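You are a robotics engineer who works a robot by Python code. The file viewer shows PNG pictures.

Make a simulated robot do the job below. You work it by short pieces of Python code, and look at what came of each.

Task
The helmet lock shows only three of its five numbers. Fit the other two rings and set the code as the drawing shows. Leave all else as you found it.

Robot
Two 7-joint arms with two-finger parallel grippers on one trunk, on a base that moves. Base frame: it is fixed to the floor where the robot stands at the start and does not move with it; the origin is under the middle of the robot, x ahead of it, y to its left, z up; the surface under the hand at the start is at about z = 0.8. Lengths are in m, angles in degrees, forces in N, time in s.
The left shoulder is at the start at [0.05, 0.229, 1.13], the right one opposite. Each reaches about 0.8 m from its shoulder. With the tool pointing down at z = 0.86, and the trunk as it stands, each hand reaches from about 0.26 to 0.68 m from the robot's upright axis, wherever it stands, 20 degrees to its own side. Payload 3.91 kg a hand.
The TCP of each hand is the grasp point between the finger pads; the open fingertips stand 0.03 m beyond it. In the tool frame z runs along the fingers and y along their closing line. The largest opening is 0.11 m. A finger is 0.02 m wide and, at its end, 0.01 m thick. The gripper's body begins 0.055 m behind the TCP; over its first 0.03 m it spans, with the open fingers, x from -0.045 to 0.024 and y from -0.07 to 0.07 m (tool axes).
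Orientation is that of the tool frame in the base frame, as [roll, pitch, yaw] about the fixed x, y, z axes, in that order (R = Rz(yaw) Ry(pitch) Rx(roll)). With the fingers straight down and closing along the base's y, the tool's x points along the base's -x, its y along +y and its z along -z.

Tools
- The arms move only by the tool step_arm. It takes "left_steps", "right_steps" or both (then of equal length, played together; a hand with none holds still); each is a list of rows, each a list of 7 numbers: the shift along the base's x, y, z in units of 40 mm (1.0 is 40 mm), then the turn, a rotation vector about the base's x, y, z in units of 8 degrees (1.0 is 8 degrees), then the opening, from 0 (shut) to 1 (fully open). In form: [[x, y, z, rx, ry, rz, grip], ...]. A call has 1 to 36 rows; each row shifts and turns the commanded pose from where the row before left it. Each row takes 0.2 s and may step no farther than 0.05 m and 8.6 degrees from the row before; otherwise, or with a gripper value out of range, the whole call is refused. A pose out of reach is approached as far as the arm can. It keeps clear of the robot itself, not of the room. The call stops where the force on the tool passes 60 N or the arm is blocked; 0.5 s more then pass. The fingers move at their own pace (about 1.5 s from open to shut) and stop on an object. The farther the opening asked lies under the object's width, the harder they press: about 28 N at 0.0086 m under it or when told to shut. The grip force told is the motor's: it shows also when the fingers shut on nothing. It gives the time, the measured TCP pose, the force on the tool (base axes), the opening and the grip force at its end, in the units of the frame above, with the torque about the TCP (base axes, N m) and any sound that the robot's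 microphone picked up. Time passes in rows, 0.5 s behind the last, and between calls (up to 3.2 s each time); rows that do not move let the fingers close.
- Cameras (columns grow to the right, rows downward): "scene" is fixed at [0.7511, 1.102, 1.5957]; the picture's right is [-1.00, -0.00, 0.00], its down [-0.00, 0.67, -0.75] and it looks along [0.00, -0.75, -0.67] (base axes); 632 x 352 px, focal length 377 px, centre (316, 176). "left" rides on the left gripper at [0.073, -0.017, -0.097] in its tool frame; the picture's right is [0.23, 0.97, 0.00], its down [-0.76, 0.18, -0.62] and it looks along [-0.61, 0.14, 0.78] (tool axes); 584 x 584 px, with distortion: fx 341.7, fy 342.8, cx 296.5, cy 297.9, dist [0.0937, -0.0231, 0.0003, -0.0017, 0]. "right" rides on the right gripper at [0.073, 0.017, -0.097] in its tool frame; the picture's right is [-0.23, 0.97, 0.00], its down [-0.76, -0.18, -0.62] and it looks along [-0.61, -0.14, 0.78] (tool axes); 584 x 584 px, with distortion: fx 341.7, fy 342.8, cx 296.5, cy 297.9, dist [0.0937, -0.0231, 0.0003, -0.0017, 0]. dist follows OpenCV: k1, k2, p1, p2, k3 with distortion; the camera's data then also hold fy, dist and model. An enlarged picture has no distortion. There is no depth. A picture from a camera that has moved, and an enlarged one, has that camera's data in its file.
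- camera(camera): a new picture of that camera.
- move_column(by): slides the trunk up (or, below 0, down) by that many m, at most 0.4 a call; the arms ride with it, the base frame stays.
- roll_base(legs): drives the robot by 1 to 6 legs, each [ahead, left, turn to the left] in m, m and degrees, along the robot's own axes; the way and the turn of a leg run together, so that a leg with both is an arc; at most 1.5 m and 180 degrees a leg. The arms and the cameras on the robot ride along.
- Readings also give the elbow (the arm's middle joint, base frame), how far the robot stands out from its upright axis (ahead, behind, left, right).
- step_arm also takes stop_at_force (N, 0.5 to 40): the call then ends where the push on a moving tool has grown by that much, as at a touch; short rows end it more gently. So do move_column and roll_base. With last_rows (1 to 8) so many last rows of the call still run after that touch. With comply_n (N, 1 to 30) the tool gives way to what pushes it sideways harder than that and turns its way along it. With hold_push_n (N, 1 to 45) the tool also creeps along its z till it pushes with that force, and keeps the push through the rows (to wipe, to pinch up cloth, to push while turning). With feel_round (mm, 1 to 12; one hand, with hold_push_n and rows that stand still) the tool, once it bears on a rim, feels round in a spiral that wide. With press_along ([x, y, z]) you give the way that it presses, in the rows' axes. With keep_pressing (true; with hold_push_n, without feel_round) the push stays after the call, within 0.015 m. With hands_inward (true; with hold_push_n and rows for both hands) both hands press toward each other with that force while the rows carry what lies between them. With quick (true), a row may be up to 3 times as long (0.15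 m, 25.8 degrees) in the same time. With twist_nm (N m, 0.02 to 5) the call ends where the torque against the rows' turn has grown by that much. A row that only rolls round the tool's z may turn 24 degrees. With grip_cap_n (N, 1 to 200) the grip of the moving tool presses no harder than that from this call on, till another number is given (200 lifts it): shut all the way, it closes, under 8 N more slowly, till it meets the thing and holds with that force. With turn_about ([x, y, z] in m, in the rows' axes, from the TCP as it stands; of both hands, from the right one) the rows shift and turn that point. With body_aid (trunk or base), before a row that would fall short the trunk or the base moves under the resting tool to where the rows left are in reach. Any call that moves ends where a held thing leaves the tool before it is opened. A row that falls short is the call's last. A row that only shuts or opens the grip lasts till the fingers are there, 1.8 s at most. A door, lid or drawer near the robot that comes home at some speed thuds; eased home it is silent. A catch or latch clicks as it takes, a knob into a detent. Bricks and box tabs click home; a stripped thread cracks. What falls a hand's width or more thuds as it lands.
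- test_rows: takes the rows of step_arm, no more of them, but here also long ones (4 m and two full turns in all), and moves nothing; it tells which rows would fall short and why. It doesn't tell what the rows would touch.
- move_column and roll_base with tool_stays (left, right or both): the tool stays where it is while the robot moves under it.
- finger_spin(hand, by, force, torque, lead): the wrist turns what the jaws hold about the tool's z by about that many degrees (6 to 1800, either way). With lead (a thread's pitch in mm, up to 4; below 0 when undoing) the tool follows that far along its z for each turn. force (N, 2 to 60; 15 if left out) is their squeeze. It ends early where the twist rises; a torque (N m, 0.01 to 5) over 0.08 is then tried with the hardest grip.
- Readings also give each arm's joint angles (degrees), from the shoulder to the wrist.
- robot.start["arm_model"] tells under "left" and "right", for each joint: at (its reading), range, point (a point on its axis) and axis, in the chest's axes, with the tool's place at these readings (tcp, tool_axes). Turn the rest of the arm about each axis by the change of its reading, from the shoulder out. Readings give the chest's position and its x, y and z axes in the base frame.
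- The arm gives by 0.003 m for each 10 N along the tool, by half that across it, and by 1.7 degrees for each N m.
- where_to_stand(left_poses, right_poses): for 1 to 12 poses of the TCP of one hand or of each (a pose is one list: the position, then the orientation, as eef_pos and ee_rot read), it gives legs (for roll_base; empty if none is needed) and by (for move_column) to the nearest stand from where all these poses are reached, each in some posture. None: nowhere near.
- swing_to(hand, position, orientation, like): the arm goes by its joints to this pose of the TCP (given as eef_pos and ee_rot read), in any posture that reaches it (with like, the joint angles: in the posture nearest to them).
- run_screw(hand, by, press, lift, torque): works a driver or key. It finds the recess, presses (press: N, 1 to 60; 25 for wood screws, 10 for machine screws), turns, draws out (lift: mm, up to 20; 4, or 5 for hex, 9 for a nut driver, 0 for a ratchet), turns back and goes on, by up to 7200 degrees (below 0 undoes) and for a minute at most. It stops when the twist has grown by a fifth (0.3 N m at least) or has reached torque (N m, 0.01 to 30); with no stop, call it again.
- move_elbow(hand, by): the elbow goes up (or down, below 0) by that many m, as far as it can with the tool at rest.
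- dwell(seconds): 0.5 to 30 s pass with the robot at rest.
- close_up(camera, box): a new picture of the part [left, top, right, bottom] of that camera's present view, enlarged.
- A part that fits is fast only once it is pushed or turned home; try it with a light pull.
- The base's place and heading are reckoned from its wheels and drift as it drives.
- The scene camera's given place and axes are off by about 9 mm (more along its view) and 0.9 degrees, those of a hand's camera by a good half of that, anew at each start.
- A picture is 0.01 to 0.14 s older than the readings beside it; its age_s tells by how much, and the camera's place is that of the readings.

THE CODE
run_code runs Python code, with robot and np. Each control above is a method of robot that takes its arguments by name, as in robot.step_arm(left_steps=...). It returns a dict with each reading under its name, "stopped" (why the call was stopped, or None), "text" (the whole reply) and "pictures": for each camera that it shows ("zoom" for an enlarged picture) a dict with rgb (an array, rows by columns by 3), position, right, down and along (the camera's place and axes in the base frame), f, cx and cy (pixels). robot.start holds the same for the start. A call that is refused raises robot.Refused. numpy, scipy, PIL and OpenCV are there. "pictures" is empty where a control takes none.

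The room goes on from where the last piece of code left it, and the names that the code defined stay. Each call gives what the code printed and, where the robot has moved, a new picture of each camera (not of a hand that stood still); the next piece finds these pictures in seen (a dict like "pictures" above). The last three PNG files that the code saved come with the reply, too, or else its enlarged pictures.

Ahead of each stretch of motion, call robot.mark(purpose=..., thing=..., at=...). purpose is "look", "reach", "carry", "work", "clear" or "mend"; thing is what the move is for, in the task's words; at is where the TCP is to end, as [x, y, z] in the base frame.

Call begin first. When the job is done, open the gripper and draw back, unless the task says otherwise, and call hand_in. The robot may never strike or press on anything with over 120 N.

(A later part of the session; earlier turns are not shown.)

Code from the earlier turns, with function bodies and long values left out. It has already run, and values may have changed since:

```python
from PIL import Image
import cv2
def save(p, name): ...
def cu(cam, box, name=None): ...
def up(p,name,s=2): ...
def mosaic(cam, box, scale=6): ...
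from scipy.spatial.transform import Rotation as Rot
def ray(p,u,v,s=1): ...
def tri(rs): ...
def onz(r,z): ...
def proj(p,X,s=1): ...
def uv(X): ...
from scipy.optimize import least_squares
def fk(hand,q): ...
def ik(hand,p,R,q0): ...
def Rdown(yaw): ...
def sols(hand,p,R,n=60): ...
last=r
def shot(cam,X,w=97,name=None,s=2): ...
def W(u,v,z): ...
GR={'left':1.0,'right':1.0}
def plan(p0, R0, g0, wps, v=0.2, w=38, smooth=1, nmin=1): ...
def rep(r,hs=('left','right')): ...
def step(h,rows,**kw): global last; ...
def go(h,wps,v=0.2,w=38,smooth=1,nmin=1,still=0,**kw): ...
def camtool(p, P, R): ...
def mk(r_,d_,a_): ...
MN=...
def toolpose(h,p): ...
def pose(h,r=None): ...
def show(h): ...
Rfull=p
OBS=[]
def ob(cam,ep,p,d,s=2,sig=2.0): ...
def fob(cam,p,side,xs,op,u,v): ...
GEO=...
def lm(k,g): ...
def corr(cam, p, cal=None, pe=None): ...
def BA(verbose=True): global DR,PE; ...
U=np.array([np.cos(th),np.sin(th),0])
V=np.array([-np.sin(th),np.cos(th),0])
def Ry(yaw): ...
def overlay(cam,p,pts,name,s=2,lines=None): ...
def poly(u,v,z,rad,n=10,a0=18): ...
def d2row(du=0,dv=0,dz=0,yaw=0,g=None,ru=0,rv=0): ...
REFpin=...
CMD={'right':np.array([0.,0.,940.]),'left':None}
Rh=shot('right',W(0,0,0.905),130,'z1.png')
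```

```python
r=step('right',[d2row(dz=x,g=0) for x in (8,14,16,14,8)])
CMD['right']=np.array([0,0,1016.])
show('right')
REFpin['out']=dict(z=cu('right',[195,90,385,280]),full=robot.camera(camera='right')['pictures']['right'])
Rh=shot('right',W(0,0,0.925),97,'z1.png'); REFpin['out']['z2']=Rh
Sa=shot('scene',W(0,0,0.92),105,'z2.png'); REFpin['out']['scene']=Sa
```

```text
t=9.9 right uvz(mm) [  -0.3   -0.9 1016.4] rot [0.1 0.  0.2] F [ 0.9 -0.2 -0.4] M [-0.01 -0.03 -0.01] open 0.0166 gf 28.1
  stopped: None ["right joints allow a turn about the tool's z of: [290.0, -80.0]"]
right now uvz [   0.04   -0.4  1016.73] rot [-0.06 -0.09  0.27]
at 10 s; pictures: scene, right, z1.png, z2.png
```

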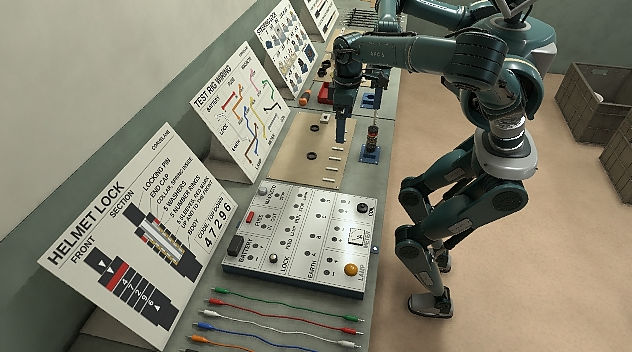

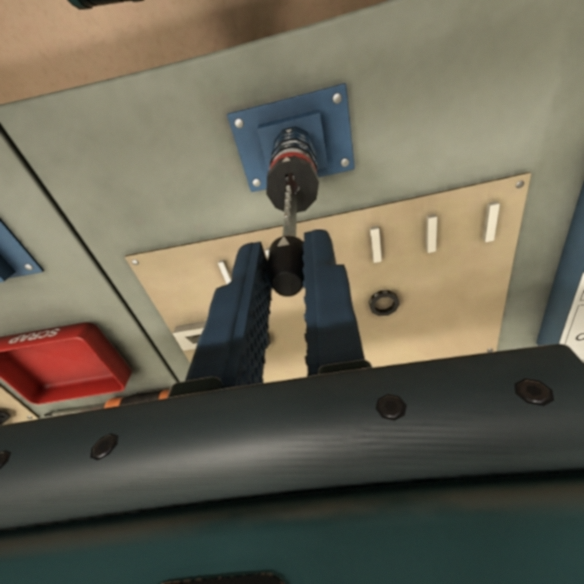

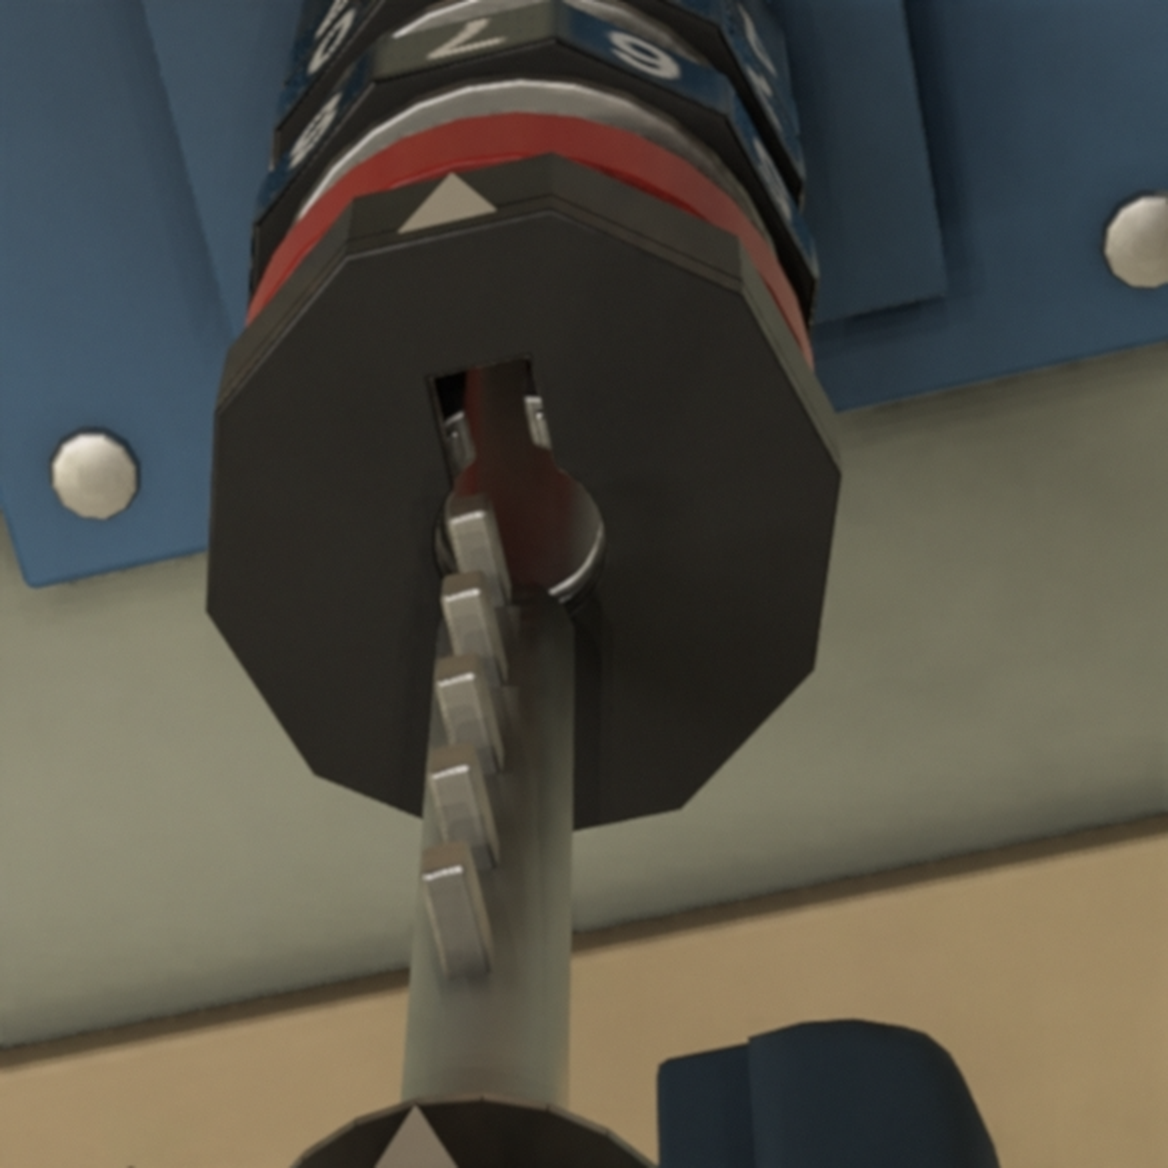

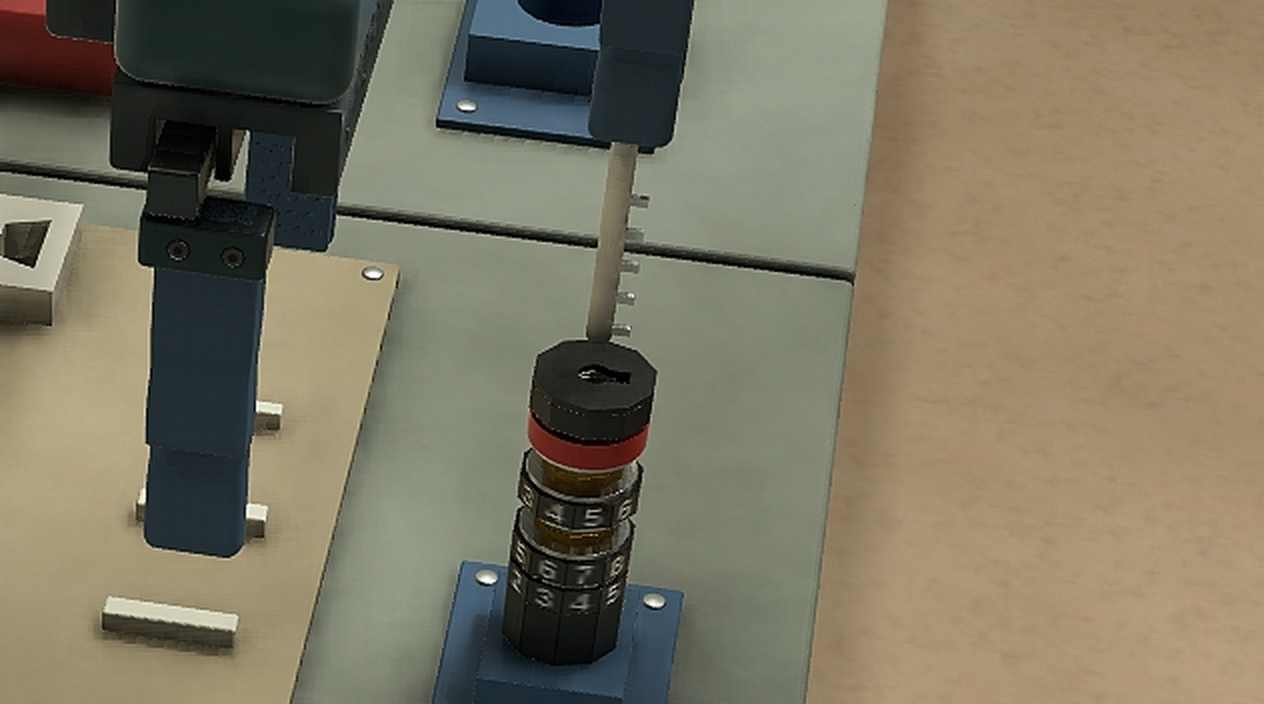

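```python
def blob(p,X,cam,rad_mm=3.4):
    # centre of a bright screw head near the projection of X
    q=corr(cam,p); c=proj(q,X)[0]; rp=rad_mm/1000*p['f']/((X-q['position'])@q['along'])
    R_=int(rp*2.0)+3; x0,y0=int(round(c[0]))-R_,int(round(c[1]))-R_
    if x0<0 or y0<0 or x0+2*R_>=p['rgb'].shape[1] or y0+2*R_>=p['rgb'].shape[0]: return None
    im=p['rgb'][y0:y0+2*R_+1,x0:x0+2*R_+1].astype(float)
    bg=np.median(np.r_[im[0],im[-1],im[:,0],im[:,-1]],0)
    ch=im[...,0]-im[...,2]; b=bg[0]-bg[2]
    lum=im.sum(2)+1; chn=ch/lum; bn=b/(bg.sum()+1); fn=np.median(chn[R_-2:R_+3,R_-2:R_+3])
    if abs(fn-bn)<0.03: return None
    m=((chn-bn)/(fn-bn)>0.5).astype(np.uint8)
    m=cv2.morphologyEx(m,cv2.MORPH_OPEN,np.ones((3,3)))
    n,lab,st,cen=cv2.connectedComponentsWithStats(m)
    l=lab[R_,R_]
    if l==0: return None
    cn=max(cv2.findContours((lab==l).astype(np.uint8),cv2.RETR_EXTERNAL,cv2.CHAIN_APPROX_NONE)[0],key=len)
    if len(cn)<8 or st[l,0]==0 or st[l,1]==0 or st[l,0]+st[l,2]>=2*R_+1 or st[l,1]+st[l,3]>=2*R_+1: return None
    (ex,ey),(a,b_),_=cv2.fitEllipse(cn)
    hull=cv2.contourArea(cn); 
    if abs(hull/(np.pi*a*b_/4)-1)>0.05: return None
    return np.array([ex+x0,ey+y0]),max(a,b_)/2/rp
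def survey(cam,names=('pNR','pNL','pFR','pFL','bNR','bNL','bFR','bFL'),add=True):
    base=robot.camera(camera=cam)['pictures'][cam]; q=corr(cam,base); out={}
    for k in names:
        X=lm(k,GEO)
        if (X-q['position'])@q['along']<0.05: continue
        u,v=proj(q,X)[0]
        if not(8<u<576 and 8<v<(410-0.11*u if cam=='right' else 335+0.12*u)): continue
        w=98; uu=np.clip(u,w/2,584-w/2); vv=np.clip(v,w/2,584-w/2)
        p=cu(cam,[int(uu-w/2),int(vv-w/2),int(uu+w/2),int(vv+w/2)])
        b=blob(p,X,cam)
        if b is None or not 0.75<b[1]<1.35: continue
        out[k]=(p,b[0]); print(' ',k,np.round(b[0]-proj(corr(cam,p),X)[0],1),round(b[1],2),end=';')
        if add: ob(cam,1,p,{k:b[0]},1,0.8)
    print(); return out
sv=survey('right')
CH=np.array(last['chest position']); CA=np.array(last['chest axes']).T
def tochest(p,R): return CA.T@(p-CH),CA.T@R.as_matrix()
qR=np.array(last['right_joint angles'])
best=[]
for yw in (30,45,60,70):
  for tau in (20,28):
    for rho in (0,15):
      for u_,v_ in [(-0.02,-0.21),(-0.06,-0.2),(0.02,-0.22)]:
        R=Ry(yw)*Rot.from_euler('y',-tau,degrees=True)*Rot.from_euler('x',-rho,degrees=True); P=W(u_,v_,0.945)
        cam=dict(Rfull); cam['position']=P+R.apply(MN['right'][0]); M=(R*MN['right'][1]).as_matrix(); cam['right'],cam['down'],cam['along']=M.T
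        px=proj(cam,np.array([W(0,0,0.85),W(0,0,0.93)]))
        q,e=ik('right',*tochest(P,R),qR)
        if px[1,1]<395-0.11*px[1,0] and 30<px[0,0]<560: print(yw,tau,rho,u_,v_,np.round(px).tolist(),np.round(q),round(e,1),np.round(uv(cam['position']),2),'tip',np.round(uv(P+R.apply([0,0,0.101])),3))
```

```text
pNR [2.2 3.2] 1.08;  pNL [1.9 2.4] 1.1;  pFR [2.3 2. ] 1.0;  pFL [1.9 1.5] 1.03;  bNR [3.2 2.6] 0.96;  bNL [2.5 0.4] 1.09;  bFL [ 2.6 -1.9] 1.03;
30 20 15 -0.02 -0.21 [[476.0, 213.0], [547.0, 288.0]] [  93.   58.  -96.  140.  -98.   62. -130.] 0.0 [-0.1  -0.27  1.01] tip [-0.004 -0.171  0.853]
30 20 15 -0.06 -0.2 [[435.0, 248.0], [492.0, 322.0]] [ 141.   34. -146.  143.  -88.   23. -121.] 9.4 [-0.14 -0.26  1.01] tip [-0.044 -0.161  0.853]
30 20 15 0.02 -0.22 [[526.0, 170.0], [615.0, 246.0]] [  92.   58.  -95.  132.  -94.   62. -139.] 0.0 [-0.06 -0.28  1.01] tip [ 0.036 -0.181  0.853]
30 28 0 -0.02 -0.21 [[559.0, 193.0], [616.0, 298.0]] [ 114.   46. -117.  143. -113.   61. -107.] 10.8 [-0.12 -0.25  1.  ] tip [ 0.021 -0.186  0.856]
30 28 0 -0.06 -0.2 [[499.0, 227.0], [540.0, 322.0]] [ 120.   36. -121.  143. -106.   58. -100.] 26.9 [-0.16 -0.24  1.  ] tip [-0.019 -0.176  0.856]
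30 28 15 -0.02 -0.21 [[470.0, 187.0], [532.0, 267.0]] [ 108.   59. -115.  143. -107.   48. -125.] 0.8 [-0.11 -0.27  1.  ] tip [ 0.007 -0.164  0.859]
30 28 15 -0.06 -0.2 [[427.0, 222.0], [477.0, 298.0]] [ 119.   52. -126.  143. -100.   42. -123.] 21.5 [-0.15 -0.26  1.  ] tip [-0.033 -0.154  0.859]
30 28 15 0.02 -0.22 [[524.0, 144.0], [601.0, 228.0]] [  92.   62.  -98.  136. -102.   55. -137.] 0.0 [-0.07 -0.28  1.  ] tip [ 0.047 -0.174  0.859]
45 20 15 -0.02 -0.21 [[424.0, 259.0], [477.0, 332.0]] [  90.   58.  -93.  136.  -89.   63. -151.] 0.0 [-0.09 -0.29  1.01] tip [-0.015 -0.168  0.853]
45 20 15 0.02 -0.22 [[467.0, 230.0], [531.0, 303.0]] [  89.   57.  -91.  127.  -86.   65. -159.] 0.0 [-0.05 -0.3   1.01] tip [ 0.025 -0.178  0.853]
45 28 0 -0.02 -0.21 [[482.0, 237.0], [519.0, 328.0]] [ 114.   52. -119.  143. -110.   54. -128.] 6.1 [-0.11 -0.28  1.  ] tip [ 0.014 -0.176  0.856]
45 28 0 -0.06 -0.2 [[433.0, 258.0], [460.0, 343.0]] [ 120.   44. -123.  143. -104.   50. -124.] 24.9 [-0.15 -0.27  1.  ] tip [-0.026 -0.166  0.856]
45 28 0 0.02 -0.22 [[543.0, 211.0], [593.0, 310.0]] [  97.   57. -102.  138. -110.   61. -139.] 0.0 [-0.07 -0.29  1.  ] tip [ 0.054 -0.186  0.856]
45 28 15 -0.02 -0.21 [[414.0, 232.0], [461.0, 307.0]] [  90.   63.  -96.  139.  -95.   55. -153.] 0.0 [-0.09 -0.29  1.  ] tip [-0.006 -0.159  0.859]
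45 28 15 -0.06 -0.2 [[376.0, 257.0], [415.0, 330.0]] [ 136.   44. -146.  143.  -87.   22. -146.] 9.3 [-0.13 -0.28  1.  ] tip [-0.046 -0.149  0.859]
45 28 15 0.02 -0.22 [[459.0, 204.0], [515.0, 281.0]] [  89.   62.  -93.  131.  -90.   56. -161.] 0.0 [-0.05 -0.3   1.  ] tip [ 0.034 -0.169  0.859]
60 28 0 0.02 -0.22 [[468.0, 249.0], [500.0, 337.0]] [  95.   59.  -99.  135. -100.   58. -163.] 0.0 [-0.05 -0.31  1.  ] tip [ 0.044 -0.179  0.856]
60 28 15 -0.02 -0.21 [[364.0, 265.0], [401.0, 337.0]] [  62.   58.  -64.  135.  -90.   72. -171.] 4.2 [-0.07 -0.31  1.  ] tip [-0.02  -0.157  0.859]
60 28 15 -0.06 -0.2 [[327.0, 283.0], [359.0, 355.0]] [  88.   62.  -93.  142.  -88.   57. -167.] 0.0 [-0.11 -0.3   1.  ] tip [-0.06  -0.147  0.859]
60 28 15 0.02 -0.22 [[403.0, 245.0], [446.0, 318.0]] [  67.   56.  -68.  129.  -90.   72. -171.] 15.6 [-0.03 -0.32  1.  ] tip [ 0.02  -0.167  0.859]
70 28 15 -0.02 -0.21 [[331.0, 282.0], [364.0, 354.0]] [  64.   54.  -65.  135.  -90.   77. -171.] 22.5 [-0.05 -0.32  1.  ] tip [-0.029 -0.158  0.859]
70 28 15 0.02 -0.22 [[369.0, 267.0], [406.0, 337.0]] [  71.   53.  -70.  129.  -90.   75. -171.] 35.7 [-0.01 -0.33  1.  ] tip [ 0.011 -0.168  0.859]
at 10 s; pictures: 093_zoom.png, 094_zoom.png, 095_zoom.png
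```

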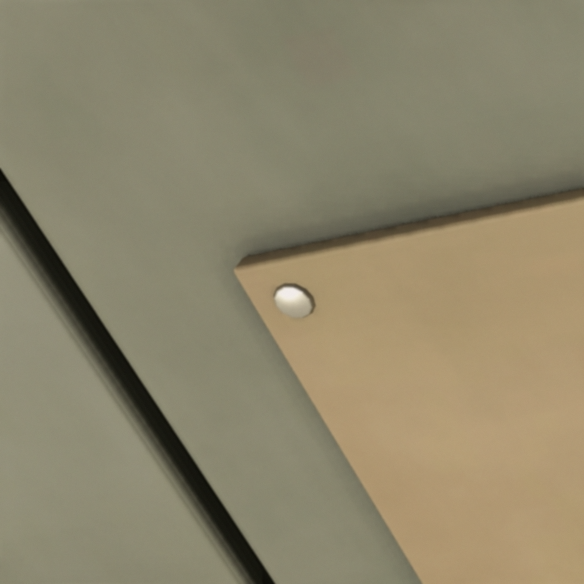

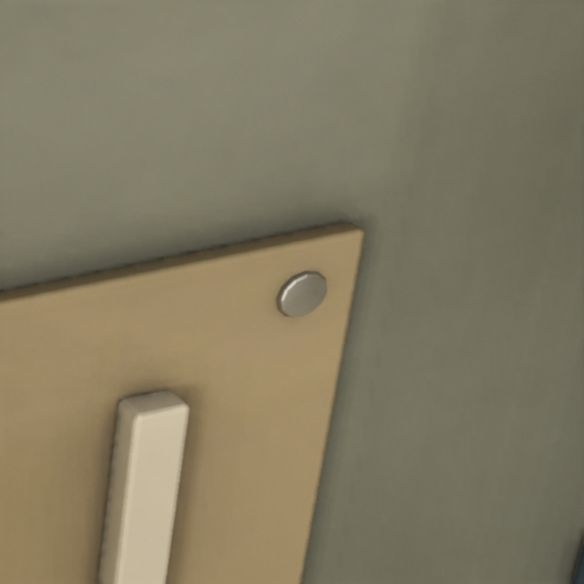

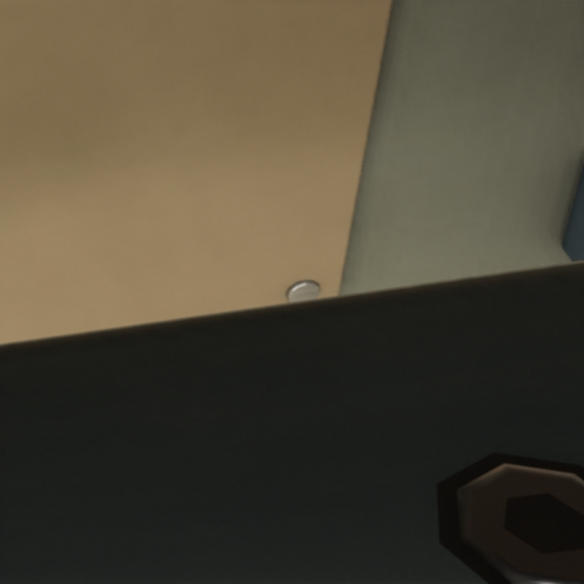

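```python
OBS.pop()
CMD={'right':(W(0,0,1.016),Ry(0.25))}
def step(h,rows,**kw):
    global last
    r=robot.step_arm(**{h+'_steps':rows},**kw); last=r; GR[h]=rows[-1][6]
    P,R=CMD[h]
    for w in rows:
        P=P+np.array(w[:3])*0.04; R=Rot.from_rotvec(np.array(w[3:6])*8,degrees=True)*R
    if r['stopped']:
        P2,R2=pose(h); P1,R1=pose(h,r); P=(P1+P2)/2; R=R2
    CMD[h]=(P,R)
    rep(r,(h,)); e=(R*Ry(0).inv()).as_rotvec(degrees=True)
    print('  cmd',np.round(uv(P)*1000,2),np.round([e@U,e@V,e[2]],2)); return r
def mkrows(h,wps,v=0.2,w=38,smooth=1,nmin=1,still=0):
    rows=plan(*CMD[h],GR[h],wps,v,w,smooth,nmin)
    return rows+[[0,0,0,0,0,0,rows[-1][6]]]*still
def go(h,wps,v=0.2,w=38,smooth=1,nmin=1,still=0,**kw):
    return step(h,mkrows(h,wps,v,w,smooth,nmin,still),**kw)
Rpark=Ry(40)*Rot.from_euler('y',-22,degrees=True)*Rot.from_euler('x',-18,degrees=True)
Ppark=W(0.0,-0.21,0.945)
rowsPark=mkrows('right',[(W(0,-0.045,1.018),None,0),(Ppark,Rpark,0)],v=0.17)
print(robot.test_rows(right_steps=rowsPark)['text'],len(rowsPark))
robot.mark(purpose='carry',thing='locking pin',at=list(Ppark))
r=step('right',rowsPark)
print(r['right_joint angles'])
Ob=shot('right',W(0,0,0.875),110,'z1.png')
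```

```text
every row is in reach 10
t=12.4 right uvz(mm) [   0.  -211.   943.8] rot [ 24.8 -14.6  42.1] F [ 0.1  0.3 -0.5] M [-0.01 -0.04  0.03] open 0.0166 gf 28.0
  stopped: None ["right joints allow a turn about the tool's z of: [320.0, -20.0]"]
  cmd [   0. -210.  945.] [ 24.74 -14.77  42.63]
[86.6, 58.7, -89.7, 132.2, -88.8, 61.5, -151.2]
at 12 s; pictures: scene, right, z1.png
```

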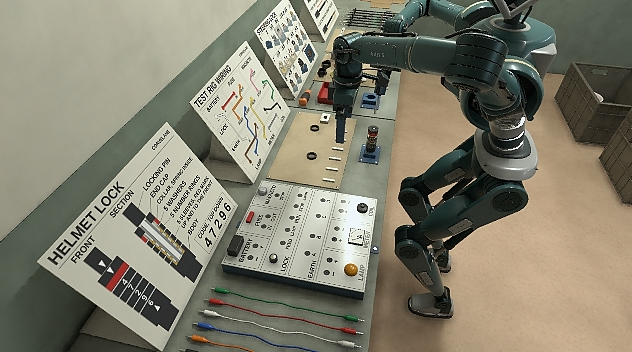

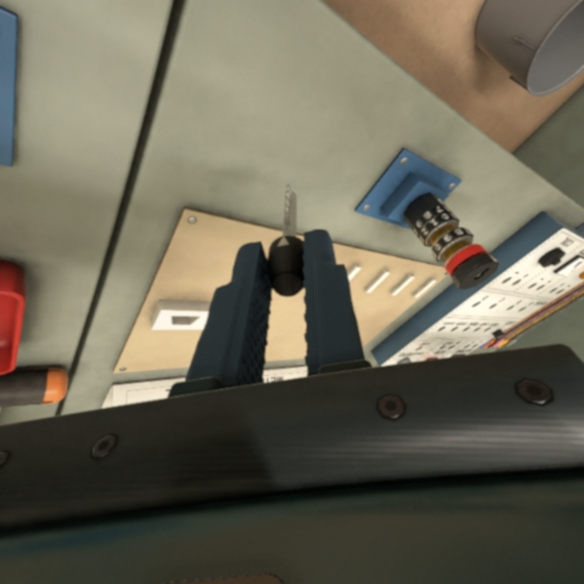

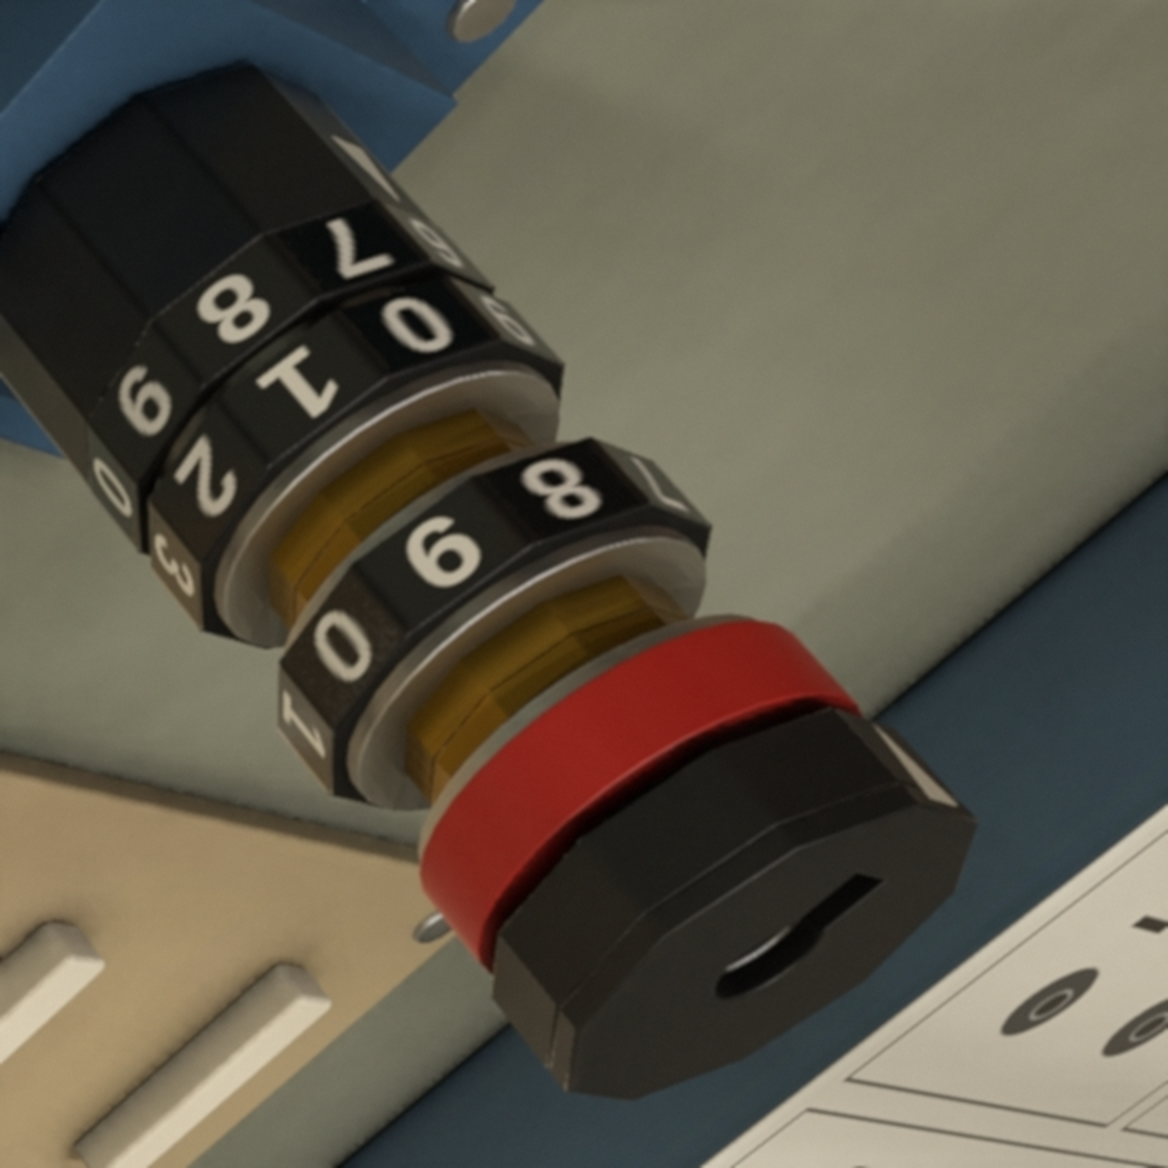

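```python
sv=survey('right',('pNR','pNL','pFR','bNR','bFR'))
BA(False)
def vview(cam,X,half=0.03,px=1000,upv=np.array([0,0,1.]),pe=None,halfh=None):
    # upright virtual picture centred on X, built from enlarged tiles; returns picture dict in the true frame
    base=robot.camera(camera=cam)['pictures'][cam]; q=corr(cam,base,pe=pe)
    a=X-q['position']; dist=np.linalg.norm(a); a=a/dist
    rt=np.cross(a,upv); rt/=np.linalg.norm(rt); dn=np.cross(a,rt)
    halfh=halfh or half; f=px/2/half*dist; Wd,Hd=px,int(px*halfh/half)
    out=dict(position=q['position'],right=rt,down=dn,along=a,f=f,cx=(Wd-1)/2,cy=(Hd-1)/2)
    cs=np.array([X+rt*half*i+dn*halfh*j for i in(-1,1) for j in(-1,1)])
    q2={k:v for k,v in q.items() if k!='dist'}
    c=proj(q2,cs); Wc,Hc=(632,352) if cam=='scene' else (584,584)
    lo=np.clip(c.min(0),0,[Wc,Hc]); hi=np.clip(c.max(0),0,[Wc,Hc])
    tw=Wc/6; th_=Hc/6
    sc_=max(1,max((hi-lo)/[tw*2.7,th_*2.7])); tw*=sc_; th_*=sc_
    nx=int(np.ceil((hi[0]-lo[0]-tw)/(tw*0.85)))+1; ny=int(np.ceil((hi[1]-lo[1]-th_)/(th_*0.85)))+1
    xs=np.linspace(lo[0]+tw/2,hi[0]-tw/2,nx) if nx>1 else [(lo[0]+hi[0])/2]
    ys=np.linspace(lo[1]+th_/2,hi[1]-th_/2,ny) if ny>1 else [(lo[1]+hi[1])/2]
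    acc=np.zeros((Hd,Wd,3),np.float32); wt=np.zeros((Hd,Wd),np.float32)
    Kv=np.array([[f,0,out['cx']],[0,f,out['cy']],[0,0,1]]); Rv=np.array([rt,dn,a])
    for y in ys:
        for x in xs:
            x=np.clip(x,tw/2,Wc-tw/2); y=np.clip(y,th_/2,Hc-th_/2)
            p=cu(cam,[int(x-tw/2),int(y-th_/2),int(np.ceil(x+tw/2)),int(np.ceil(y+th_/2))])
            K=np.array([[p['f'],0,p['cx']],[0,p['f'],p['cy']],[0,0,1]]); Rr=np.array([q['right'],q['down'],q['along']])
            Hh=Kv@Rv@Rr.T@np.linalg.inv(K)
            h_,w_=p['rgb'].shape[:2]; wm=np.outer(np.clip(np.minimum(np.arange(h_),np.arange(h_)[::-1])-2,0,40),np.clip(np.minimum(np.arange(w_),np.arange(w_)[::-1])-2,0,40)).astype(np.float32)
            im=cv2.warpPerspective(p['rgb'],Hh,(Wd,Hd),flags=cv2.INTER_CUBIC).astype(np.float32); m=cv2.warpPerspective(wm,Hh,(Wd,Hd))
            acc+=im*m[...,None]; wt+=m
    out['rgb']=(acc/np.maximum(wt,1e-6)[...,None]).astype(np.uint8); return out
def draw(p,name,curves=(),gamma=0.7,dots=()):
    im=(255*(p['rgb']/255.)**gamma).astype(np.uint8).copy()
    cols=[(0,255,0),(255,0,255),(0,255,255),(255,255,0),(255,128,0)]
    for i,c in enumerate(curves):
        a=proj(p,np.array(c)); cv2.polylines(im,[np.round(a*16).astype(np.int32)],True,cols[i%5],1,cv2.LINE_AA,4)
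    for i,c in enumerate(dots):
        for a in proj(p,np.array(c)): cv2.circle(im,(int(round(a[0]*16)),int(round(a[1]*16))),28,cols[i%5],-1,cv2.LINE_AA,4)
    Image.fromarray(im).save(name)
O0=vview('right',W(0,0,0.868),0.03,800,halfh=0.052); draw(O0,'z1.png')
```

```text
pNR [-6.  -5.5] 1.08;  pNL [-5.5 -4.6] 1.11;  pFR [-5.8 -4.1] 1.0;  bNR [-10.3  -3. ] 0.94;  bFR [-8.8 -0.4] 1.01;
{'uc': (np.float64(0.46), np.float64(0.44)), 'vc': (np.float64(-0.04), np.float64(0.34)), 'psi': (np.float64(0.0), np.float64(1.61)), 'pa': (np.float64(24.07), np.float64(0.06)), 'pb': (np.float64(40.1), np.float64(0.09)), 'pz': (np.float64(803.96), np.float64(0.65)), 'bu': (np.float64(185.06), np.float64(0.42)), 'bv': (np.float64(-0.05), np.float64(0.15)), 'ba': (np.float64(107.16), np.float64(0.28)), 'bb': (np.float64(187.2), np.float64(0.36)), 'bz': (np.float64(805.21), np.float64(0.64)), 'ku': (np.float64(185.13), np.float64(0.43)), 'kv': (np.float64(-159.91), np.float64(0.34)), 'ka': (np.float64(14.97), np.float64(0.11)), 'kb': (np.float64(24.91), np.float64(0.11)), 'kz': (np.float64(817.73), np.float64(0.71)), 'pinz': (np.float64(929.39), np.float64(0.58)), 'fw': (np.float64(9.62), np.float64(0.08)), 'fd': (np.float64(0.84), np.float64(0.15)), 'du': (np.float64(-0.19), np.float64(0.22)), 'dv': (np.float64(0.07), np.float64(0.17))}
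{'right': array([ 4. , -1. , -1.7, 14.4,  1.6, -9.2]), 'left': array([ 1. , -0.6,  0.5, -4.4,  3.6, -2.9]), 'scene': array([ 0.7,  5.5,  7.2, -0.8,  7.9, -5.2])} drift [ 1.2519 -0.2305 -4.8064]
left [-247.  101. 1142.] [-0.03  0.1  -0.16  0.32  0.4   0.02]
left [  -1.  166. 1142.] [ 0.21 -0.13  0.24 -0.41 -0.55  0.28]
right [-183. -243. 1228.] [ 0.03 -0.1  -0.22 -0.65  0.14 -0.  ]
right [ -71. -288. 1009.] [ 0.34  0.28 -0.19  0.94 -0.35  0.6 ]
right [-107.   16. 1062.] [-0.03  0.3   0.09  0.92  0.68  0.69]
right [ -73.   16. 1114.] [-0.34 -0.12  0.06 -0.16  0.4  -1.01]
right [ -15. -183. 1226.] [-0.18 -0.31  0.22 -0.79  0.02 -0.29]
at 12 s; pictures: z1.png
```

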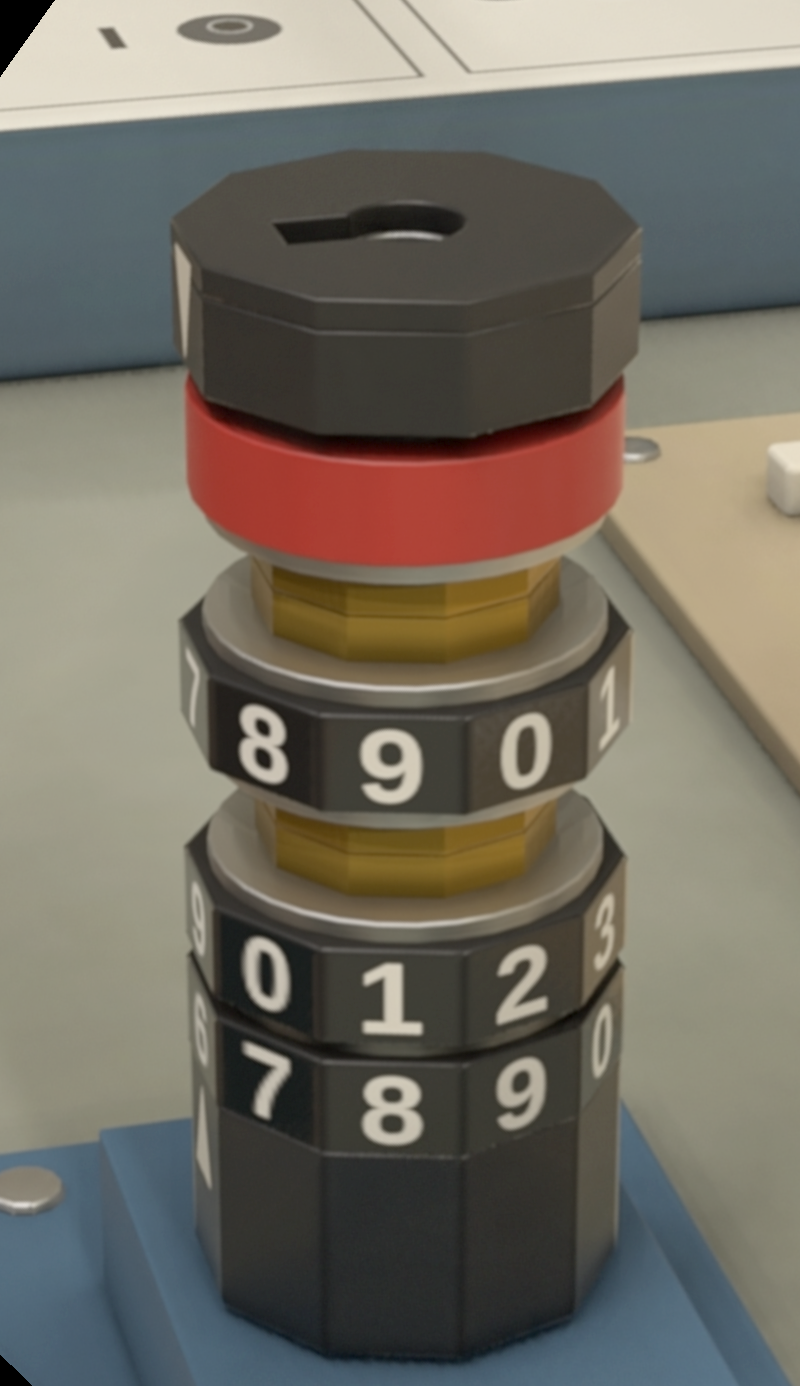

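```python
def localize(cam,names=('pNR','pNL','pFR','pFL','bNR','bNL','bFR','bFL'),add=False,sv=None):
    sv=sv or survey(cam,names,add)
    def res(pe):
        r=[(proj(corr(cam,p,pe=pe),lm(k,GEO))[0]-b)/0.6 for k,(p,b) in sv.items()]
        return np.r_[np.concatenate(r),pe/np.r_[[0.0008]*3,[0.0012]*3]]
    s=least_squares(res,np.zeros(6),x_scale=0.001,loss='soft_l1',f_scale=2)
    p=list(sv.values())[0][0]; P,R=toolpose(cam,p); P=P+s.x[:3]; R=Rot.from_rotvec(s.x[3:])*R
    e=(R*Ry(0).inv()).as_rotvec(degrees=True)
    print('  seen',cam,np.round(uv(P)*1000,2),np.round([e@U,e@V,e[2]],2),'res',np.round(np.abs(s.fun[:-6]).max()*0.6,1),'n',len(sv))
    return s.x,P,R
# put the frame on the lock's axis
LK=W(GEO['uc'],GEO['vc'],0); GEO.update(uc=0,vc=0)
peO,_,_=localize('right',sv=sv)
O0=vview('right',W(0,0,0.868),0.03,800,halfh=0.052)
Oc=dict(O0); qq=corr('right',sv['pNR'][0],pe=peO); q0_=corr('right',sv['pNR'][0])
E=mk(qq['right'],qq['down'],qq['along'])*mk(q0_['right'],q0_['down'],q0_['along']).inv()
Oc.update(position=qq['position'],right=E.apply(O0['right']),down=E.apply(O0['down']),along=E.apply(O0['along']))
def oncyl(r,rad,c=(0,0)):
    o,d=r; C=W(c[0],c[1],0); oo=(o-C)[:2]; dd=d[:2]
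    A=dd@dd;B=2*oo@dd;Cc=oo@oo-rad**2; t=(-B-np.sqrt(B*B-4*A*Cc))/2/A
    return uv(o+t*d)*1000
for n,a,rad in [('body bot',(463,1360),.01682),('body top',(465,1155),.01682),('r5 top',(465,1060),.01682),('r4 bot',(466,1047),.01682),('r4 top',(467,950),.01682),('r2 bot',(468,812),.01682),('r2 top',(469,714),.01682),('cap bot',(472,436),.01682),('cap line',(473,328),.01682),('cap top',(473,301),.01682),('col bot',(405,566),.0158),('col top',(405,452),.0158),('w2 top',(405,686),.0148),('w2 bot',(405,703),.0148),('w4 top',(405,922),.0148),('w4 bot',(405,940),.0148),('w1 bot',(405,583),.0148),('w3 bot',(405,828),.0148),('s1 bot',(447,662),.0113),('s3 bot',(447,897),.0113)]:
    print(n,np.round(oncyl(ray(Oc,*a),rad),2))
def width(p,a,b):
    out=[]
    for x in (a,b):
        o,d=ray(p,*x); n=np.cross(d,[0,0,1]); n/=np.linalg.norm(n); out.append((o-LK)@n*1000)
    return np.round([abs(out[0]-out[1]),(out[0]+out[1])/2],2)
print('collar',width(Oc,(186,440),(624,440)),'w2',width(Oc,(202,615),(608,615)),'w4',width(Oc,(207,855),(604,855)),'ring2',width(Oc,(179,650),(633,660)),'cap',width(Oc,(172,260),(642,260)),'s1',width(Oc,(252,580),(560,580)),'s3',width(Oc,(256,820),(557,820)),'body',width(Oc,(194,1200),(619,1200)))
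```

```text
seen right [  -0.59 -210.32  944.63] [ 24.75 -14.61  42.13] res 0.3 n 5
body bot [  0.64 -16.81 819.38]
body top [  0.68 -16.81 837.67]
r5 top [  0.62 -16.81 845.87]
r4 bot [  0.69 -16.81 846.97]
r4 top [  0.71 -16.8  855.12]
r2 bot [  0.71 -16.8  866.43]
r2 top [  0.73 -16.8  874.24]
cap bot [  0.8  -16.8  895.52]
cap line [  0.81 -16.8  903.45]
cap top [  0.8  -16.8  905.41]
col bot [ -3.6  -15.39 885.61]
col top [ -3.6  -15.38 894.23]
w2 top [ -3.34 -14.42 875.84]
w2 bot [ -3.34 -14.42 874.5 ]
w4 top [ -3.33 -14.42 856.75]
w4 bot [ -3.33 -14.42 855.25]
w1 bot [ -3.34 -14.42 883.86]
w3 bot [ -3.33 -14.42 864.47]
s1 bot [  0.62 -11.28 875.82]
s3 bot [  0.71 -11.28 856.63]
collar [31.87  0.46] w2 [30.11  0.46] w4 [30.23  0.51] ring2 [33.8   0.55] cap [33.54  0.59] s1 [22.77  0.54] s3 [22.84  0.59] body [33.65  0.6 ]
at 12 s; pictures: 114_zoom.png, 115_zoom.png, 116_zoom.png
```

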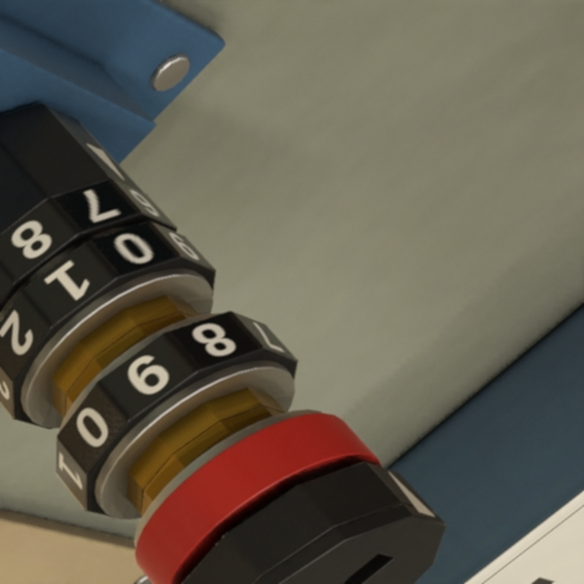

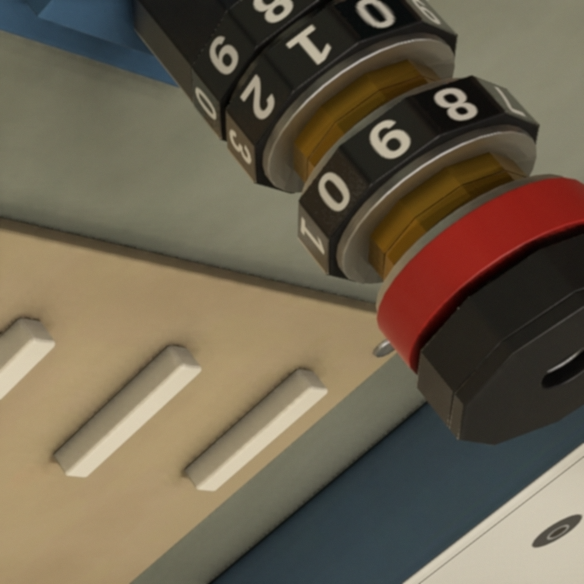

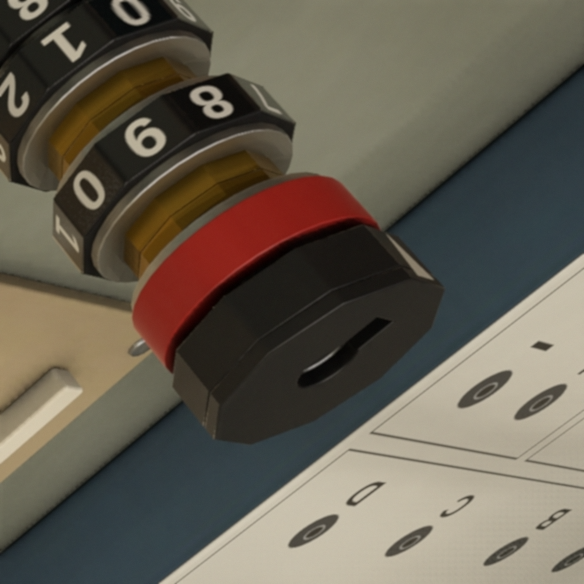

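```python
LK=W(0.0005,0,0); GEO['uc']=-0.0005
CH=np.array(last['chest position']); CA=np.array(last['chest axes']).T
qL=np.array(last['left_joint angles'])
Pt=W(0,0,0.985); Rt_=Ry(-18)
for seed in ([95,33,-80,120,100,-95,70],[105,33,-90,120,105,-85,70]):
    q,e=ik('left',*tochest(Pt,Rt_),np.array(seed,float)); print(np.round(q),e)
    for t in np.linspace(0,1,11):
        tcp,Rt,pts=fk('left',qL+(q-qL)*t); tips=[uv(CH+CA@(tcp+Rt@np.array([0,s*0.06,0.03]))) for s in(-1,1)]
        print('  ',np.round(uv(CH+CA@tcp),3),'tip z',round(min(tips[0][2],tips[1][2]),3),'tilt',round(np.degrees(np.arccos(min(1,-Rt[2,2])))),'elbow',np.round(uv(CH+CA@pts[3]),2))
for d,yw in [((0,0,0.885),-18),((0.215,-0.097,0.838),-39),((0.215,-0.097,0.92),-39),((0.19,0.06,0.838),-167),((0.11,0.166,0.84),-18),((0.11,-0.1,0.84),-18)]:
    qq_,e=ik('left',*tochest(W(*d),Ry(yw)),q); print(d,np.round(qq_),round(e,2),np.round(uv(CH+CA@fk('left',qq_)[2][3]),2))
qlike=q
```

```text
[ 93.  36. -84. 123.  97. -96.  70.] 6.213618584053405e-06
   [0.071 0.181 1.045] tip z 1.015 tilt 0 elbow [-0.16  0.35  1.31]
   [0.054 0.246 1.051] tip z 1.019 tilt 3 elbow [-0.22  0.39  1.29]
   [0.032 0.283 1.04 ] tip z 1.002 tilt 7 elbow [-0.26  0.42  1.25]
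   [0.017 0.291 1.016] tip z 0.973 tilt 13 elbow [-0.28  0.44  1.2 ]
   [0.012 0.272 0.99 ] tip z 0.943 tilt 19 elbow [-0.28  0.44  1.15]
   [0.016 0.231 0.971] tip z 0.92 tilt 25 elbow [-0.25  0.44  1.1 ]
   [0.021 0.177 0.963] tip z 0.911 tilt 28 elbow [-0.21  0.43  1.07]
   [0.023 0.118 0.965] tip z 0.913 tilt 27 elbow [-0.16  0.41  1.06]
   [0.018 0.065 0.972] tip z 0.923 tilt 22 elbow [-0.11  0.38  1.07]
   [0.008 0.024 0.98 ] tip z 0.938 tilt 13 elbow [-0.06  0.34  1.1 ]
   [0.    0.    0.985] tip z 0.955 tilt 0 elbow [-0.03  0.3   1.14]
[103.  36. -95. 123. 101. -87.  69.] 5.7984019878124324e-06
   [0.071 0.181 1.045] tip z 1.015 tilt 0 elbow [-0.16  0.35  1.31]
   [0.055 0.247 1.053] tip z 1.019 tilt 4 elbow [-0.22  0.39  1.29]
   [0.034 0.283 1.041] tip z 1.002 tilt 9 elbow [-0.26  0.42  1.25]
   [0.021 0.288 1.018] tip z 0.972 tilt 16 elbow [-0.28  0.44  1.2 ]
   [0.019 0.264 0.993] tip z 0.943 tilt 23 elbow [-0.28  0.44  1.15]
   [0.024 0.218 0.976] tip z 0.923 tilt 28 elbow [-0.25  0.44  1.1 ]
   [0.029 0.159 0.971] tip z 0.916 tilt 31 elbow [-0.21  0.43  1.08]
   [0.028 0.098 0.975] tip z 0.921 tilt 30 elbow [-0.15  0.41  1.07]
   [0.019 0.046 0.982] tip z 0.93 tilt 25 elbow [-0.1   0.38  1.09]
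   [0.007 0.012 0.985] tip z 0.941 tilt 14 elbow [-0.06  0.34  1.13]
   [0.    0.    0.985] tip z 0.955 tilt 0 elbow [-0.04  0.3   1.19]
(0, 0, 0.885) [  93.   35. -104.  123.   85.  -79.   71.] 0.0 [-0.03  0.29  1.14]
(0.215, -0.097, 0.838) [  84.    1. -102.   52.   93.  -77.   12.] 0.0 [0.02 0.12 1.09]
(0.215, -0.097, 0.92) [ 92.   3. -98.  56.  96. -85.  14.] 0.0 [0.02 0.13 1.14]
(0.19, 0.06, 0.838) [  87.   30. -104.   78.   90.  -75. -117.] 0.0 [-0.01  0.27  1.11]
(0.11, 0.166, 0.84) [  90.   54. -107.  102.   86.  -73.   32.] 0.0 [-0.09  0.37  1.12]
(0.11, -0.1, 0.84) [  87.   12. -104.   85.   88.  -75.   57.] 0.0 [0.02 0.17 1.11]
at 12 s; pictures: none, as the robot has not moved
```

```python
Pt=W(0,0,1.005)
q,e=ik('left',*tochest(Pt,Rt_),np.array([103,35,-92,122,103,-88,69.]))
robot.mark(purpose='reach',thing='end cap',at=list(W(0,0,0.9265)))
r=robot.swing_to(hand='left',position=list(map(float,Pt)),orientation=list(map(float,Rt_.as_euler('xyz',degrees=True))),like=list(map(float,q)))
last=r; rep(r); print(r['left_joint angles'],r['chest position'])
CMD['left']=(Pt,Rt_); show('left')
sv=survey('left')
```

```text
t=17.4 left uvz(mm) [   0.5   -0.2 1005.2] rot [ -0.3  -0.2 -18. ] F [ 0.4 -0.  -1. ] M [ 0.02 -0.01  0.02] open 0.11 gf 0.0
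t=17.4 right uvz(mm) [  -1.  -210.8  944.3] rot [ 24.8 -14.7  42.1] F [-0.6 -0.3 -0.3] M [ 0.03 -0.01  0.  ] open 0.0166 gf 27.6
[101.4, 36.3, -89.6, 122.8, 101.5, -90.8, 69.1] [0.2043, 0.0924, 1.1343]
left now uvz [   0.06    0.11 1005.91] rot [ -0.23  -0.18 -18.03]
  pNR [-1.7  4.5] 1.1;  pNL [-0.2  3.9] 1.1;  pFR [-0.9  4.6] 1.0;  pFL [0.2 4.4] 1.01;  bNL [5.7 4.8] 1.07;
at 17 s; pictures: scene, left, 124_zoom.png, 125_zoom.png, 126_zoom.png
```

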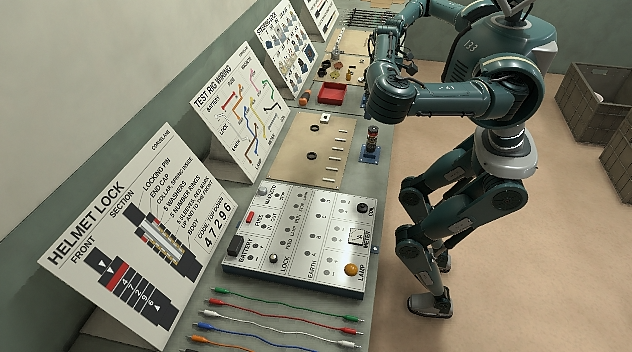

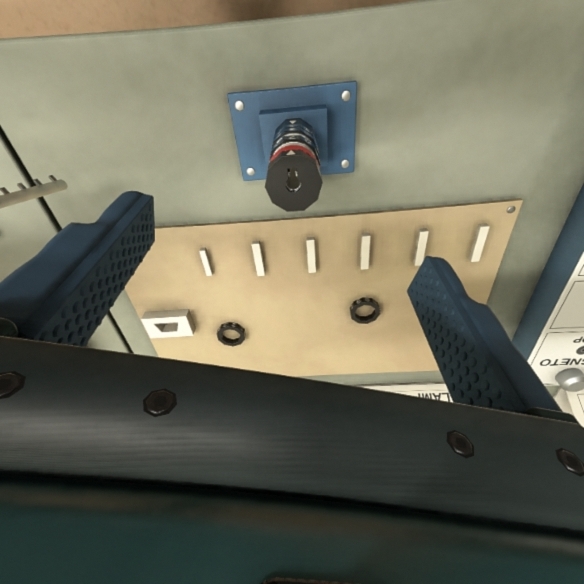

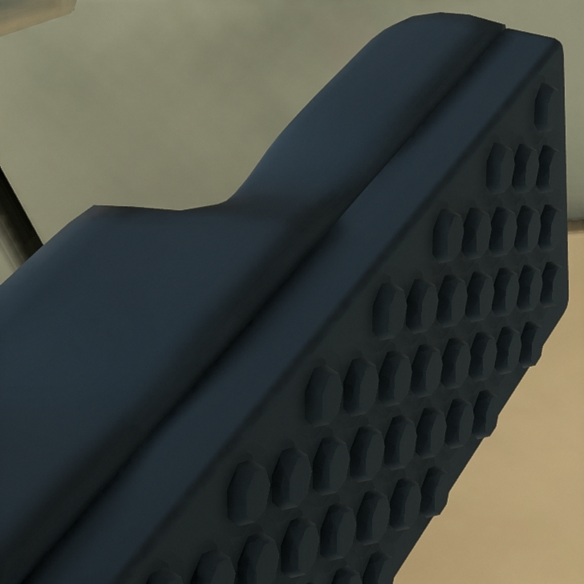

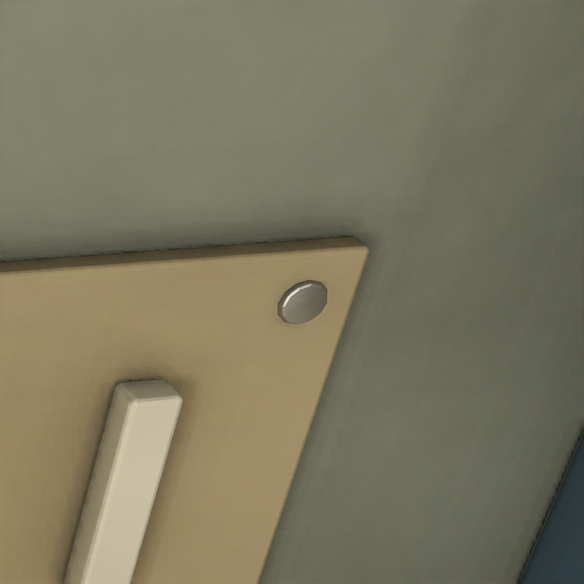

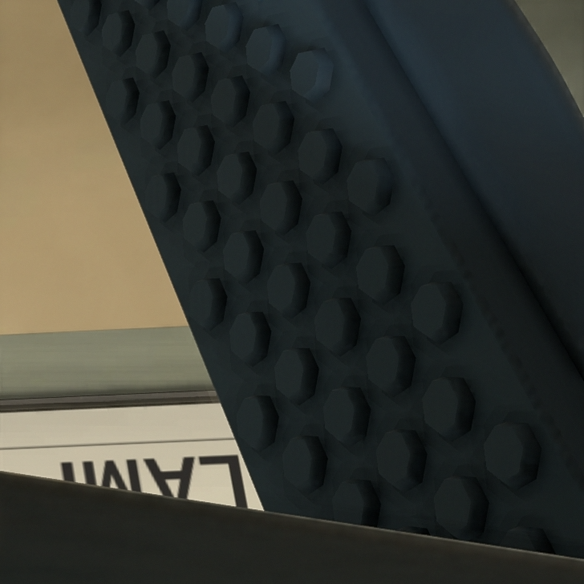

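```python
La=cu('left',[90,165,188,263]); up(La,'z1.png')
Lb=cu('left',[385,230,483,328]); up(Lb,'z2.png')
Lc=cu('left',[135,262,255,382]); up(Lc,'z3.png')
```

```text
at 17 s; pictures: z1.png, z2.png, z3.png
```

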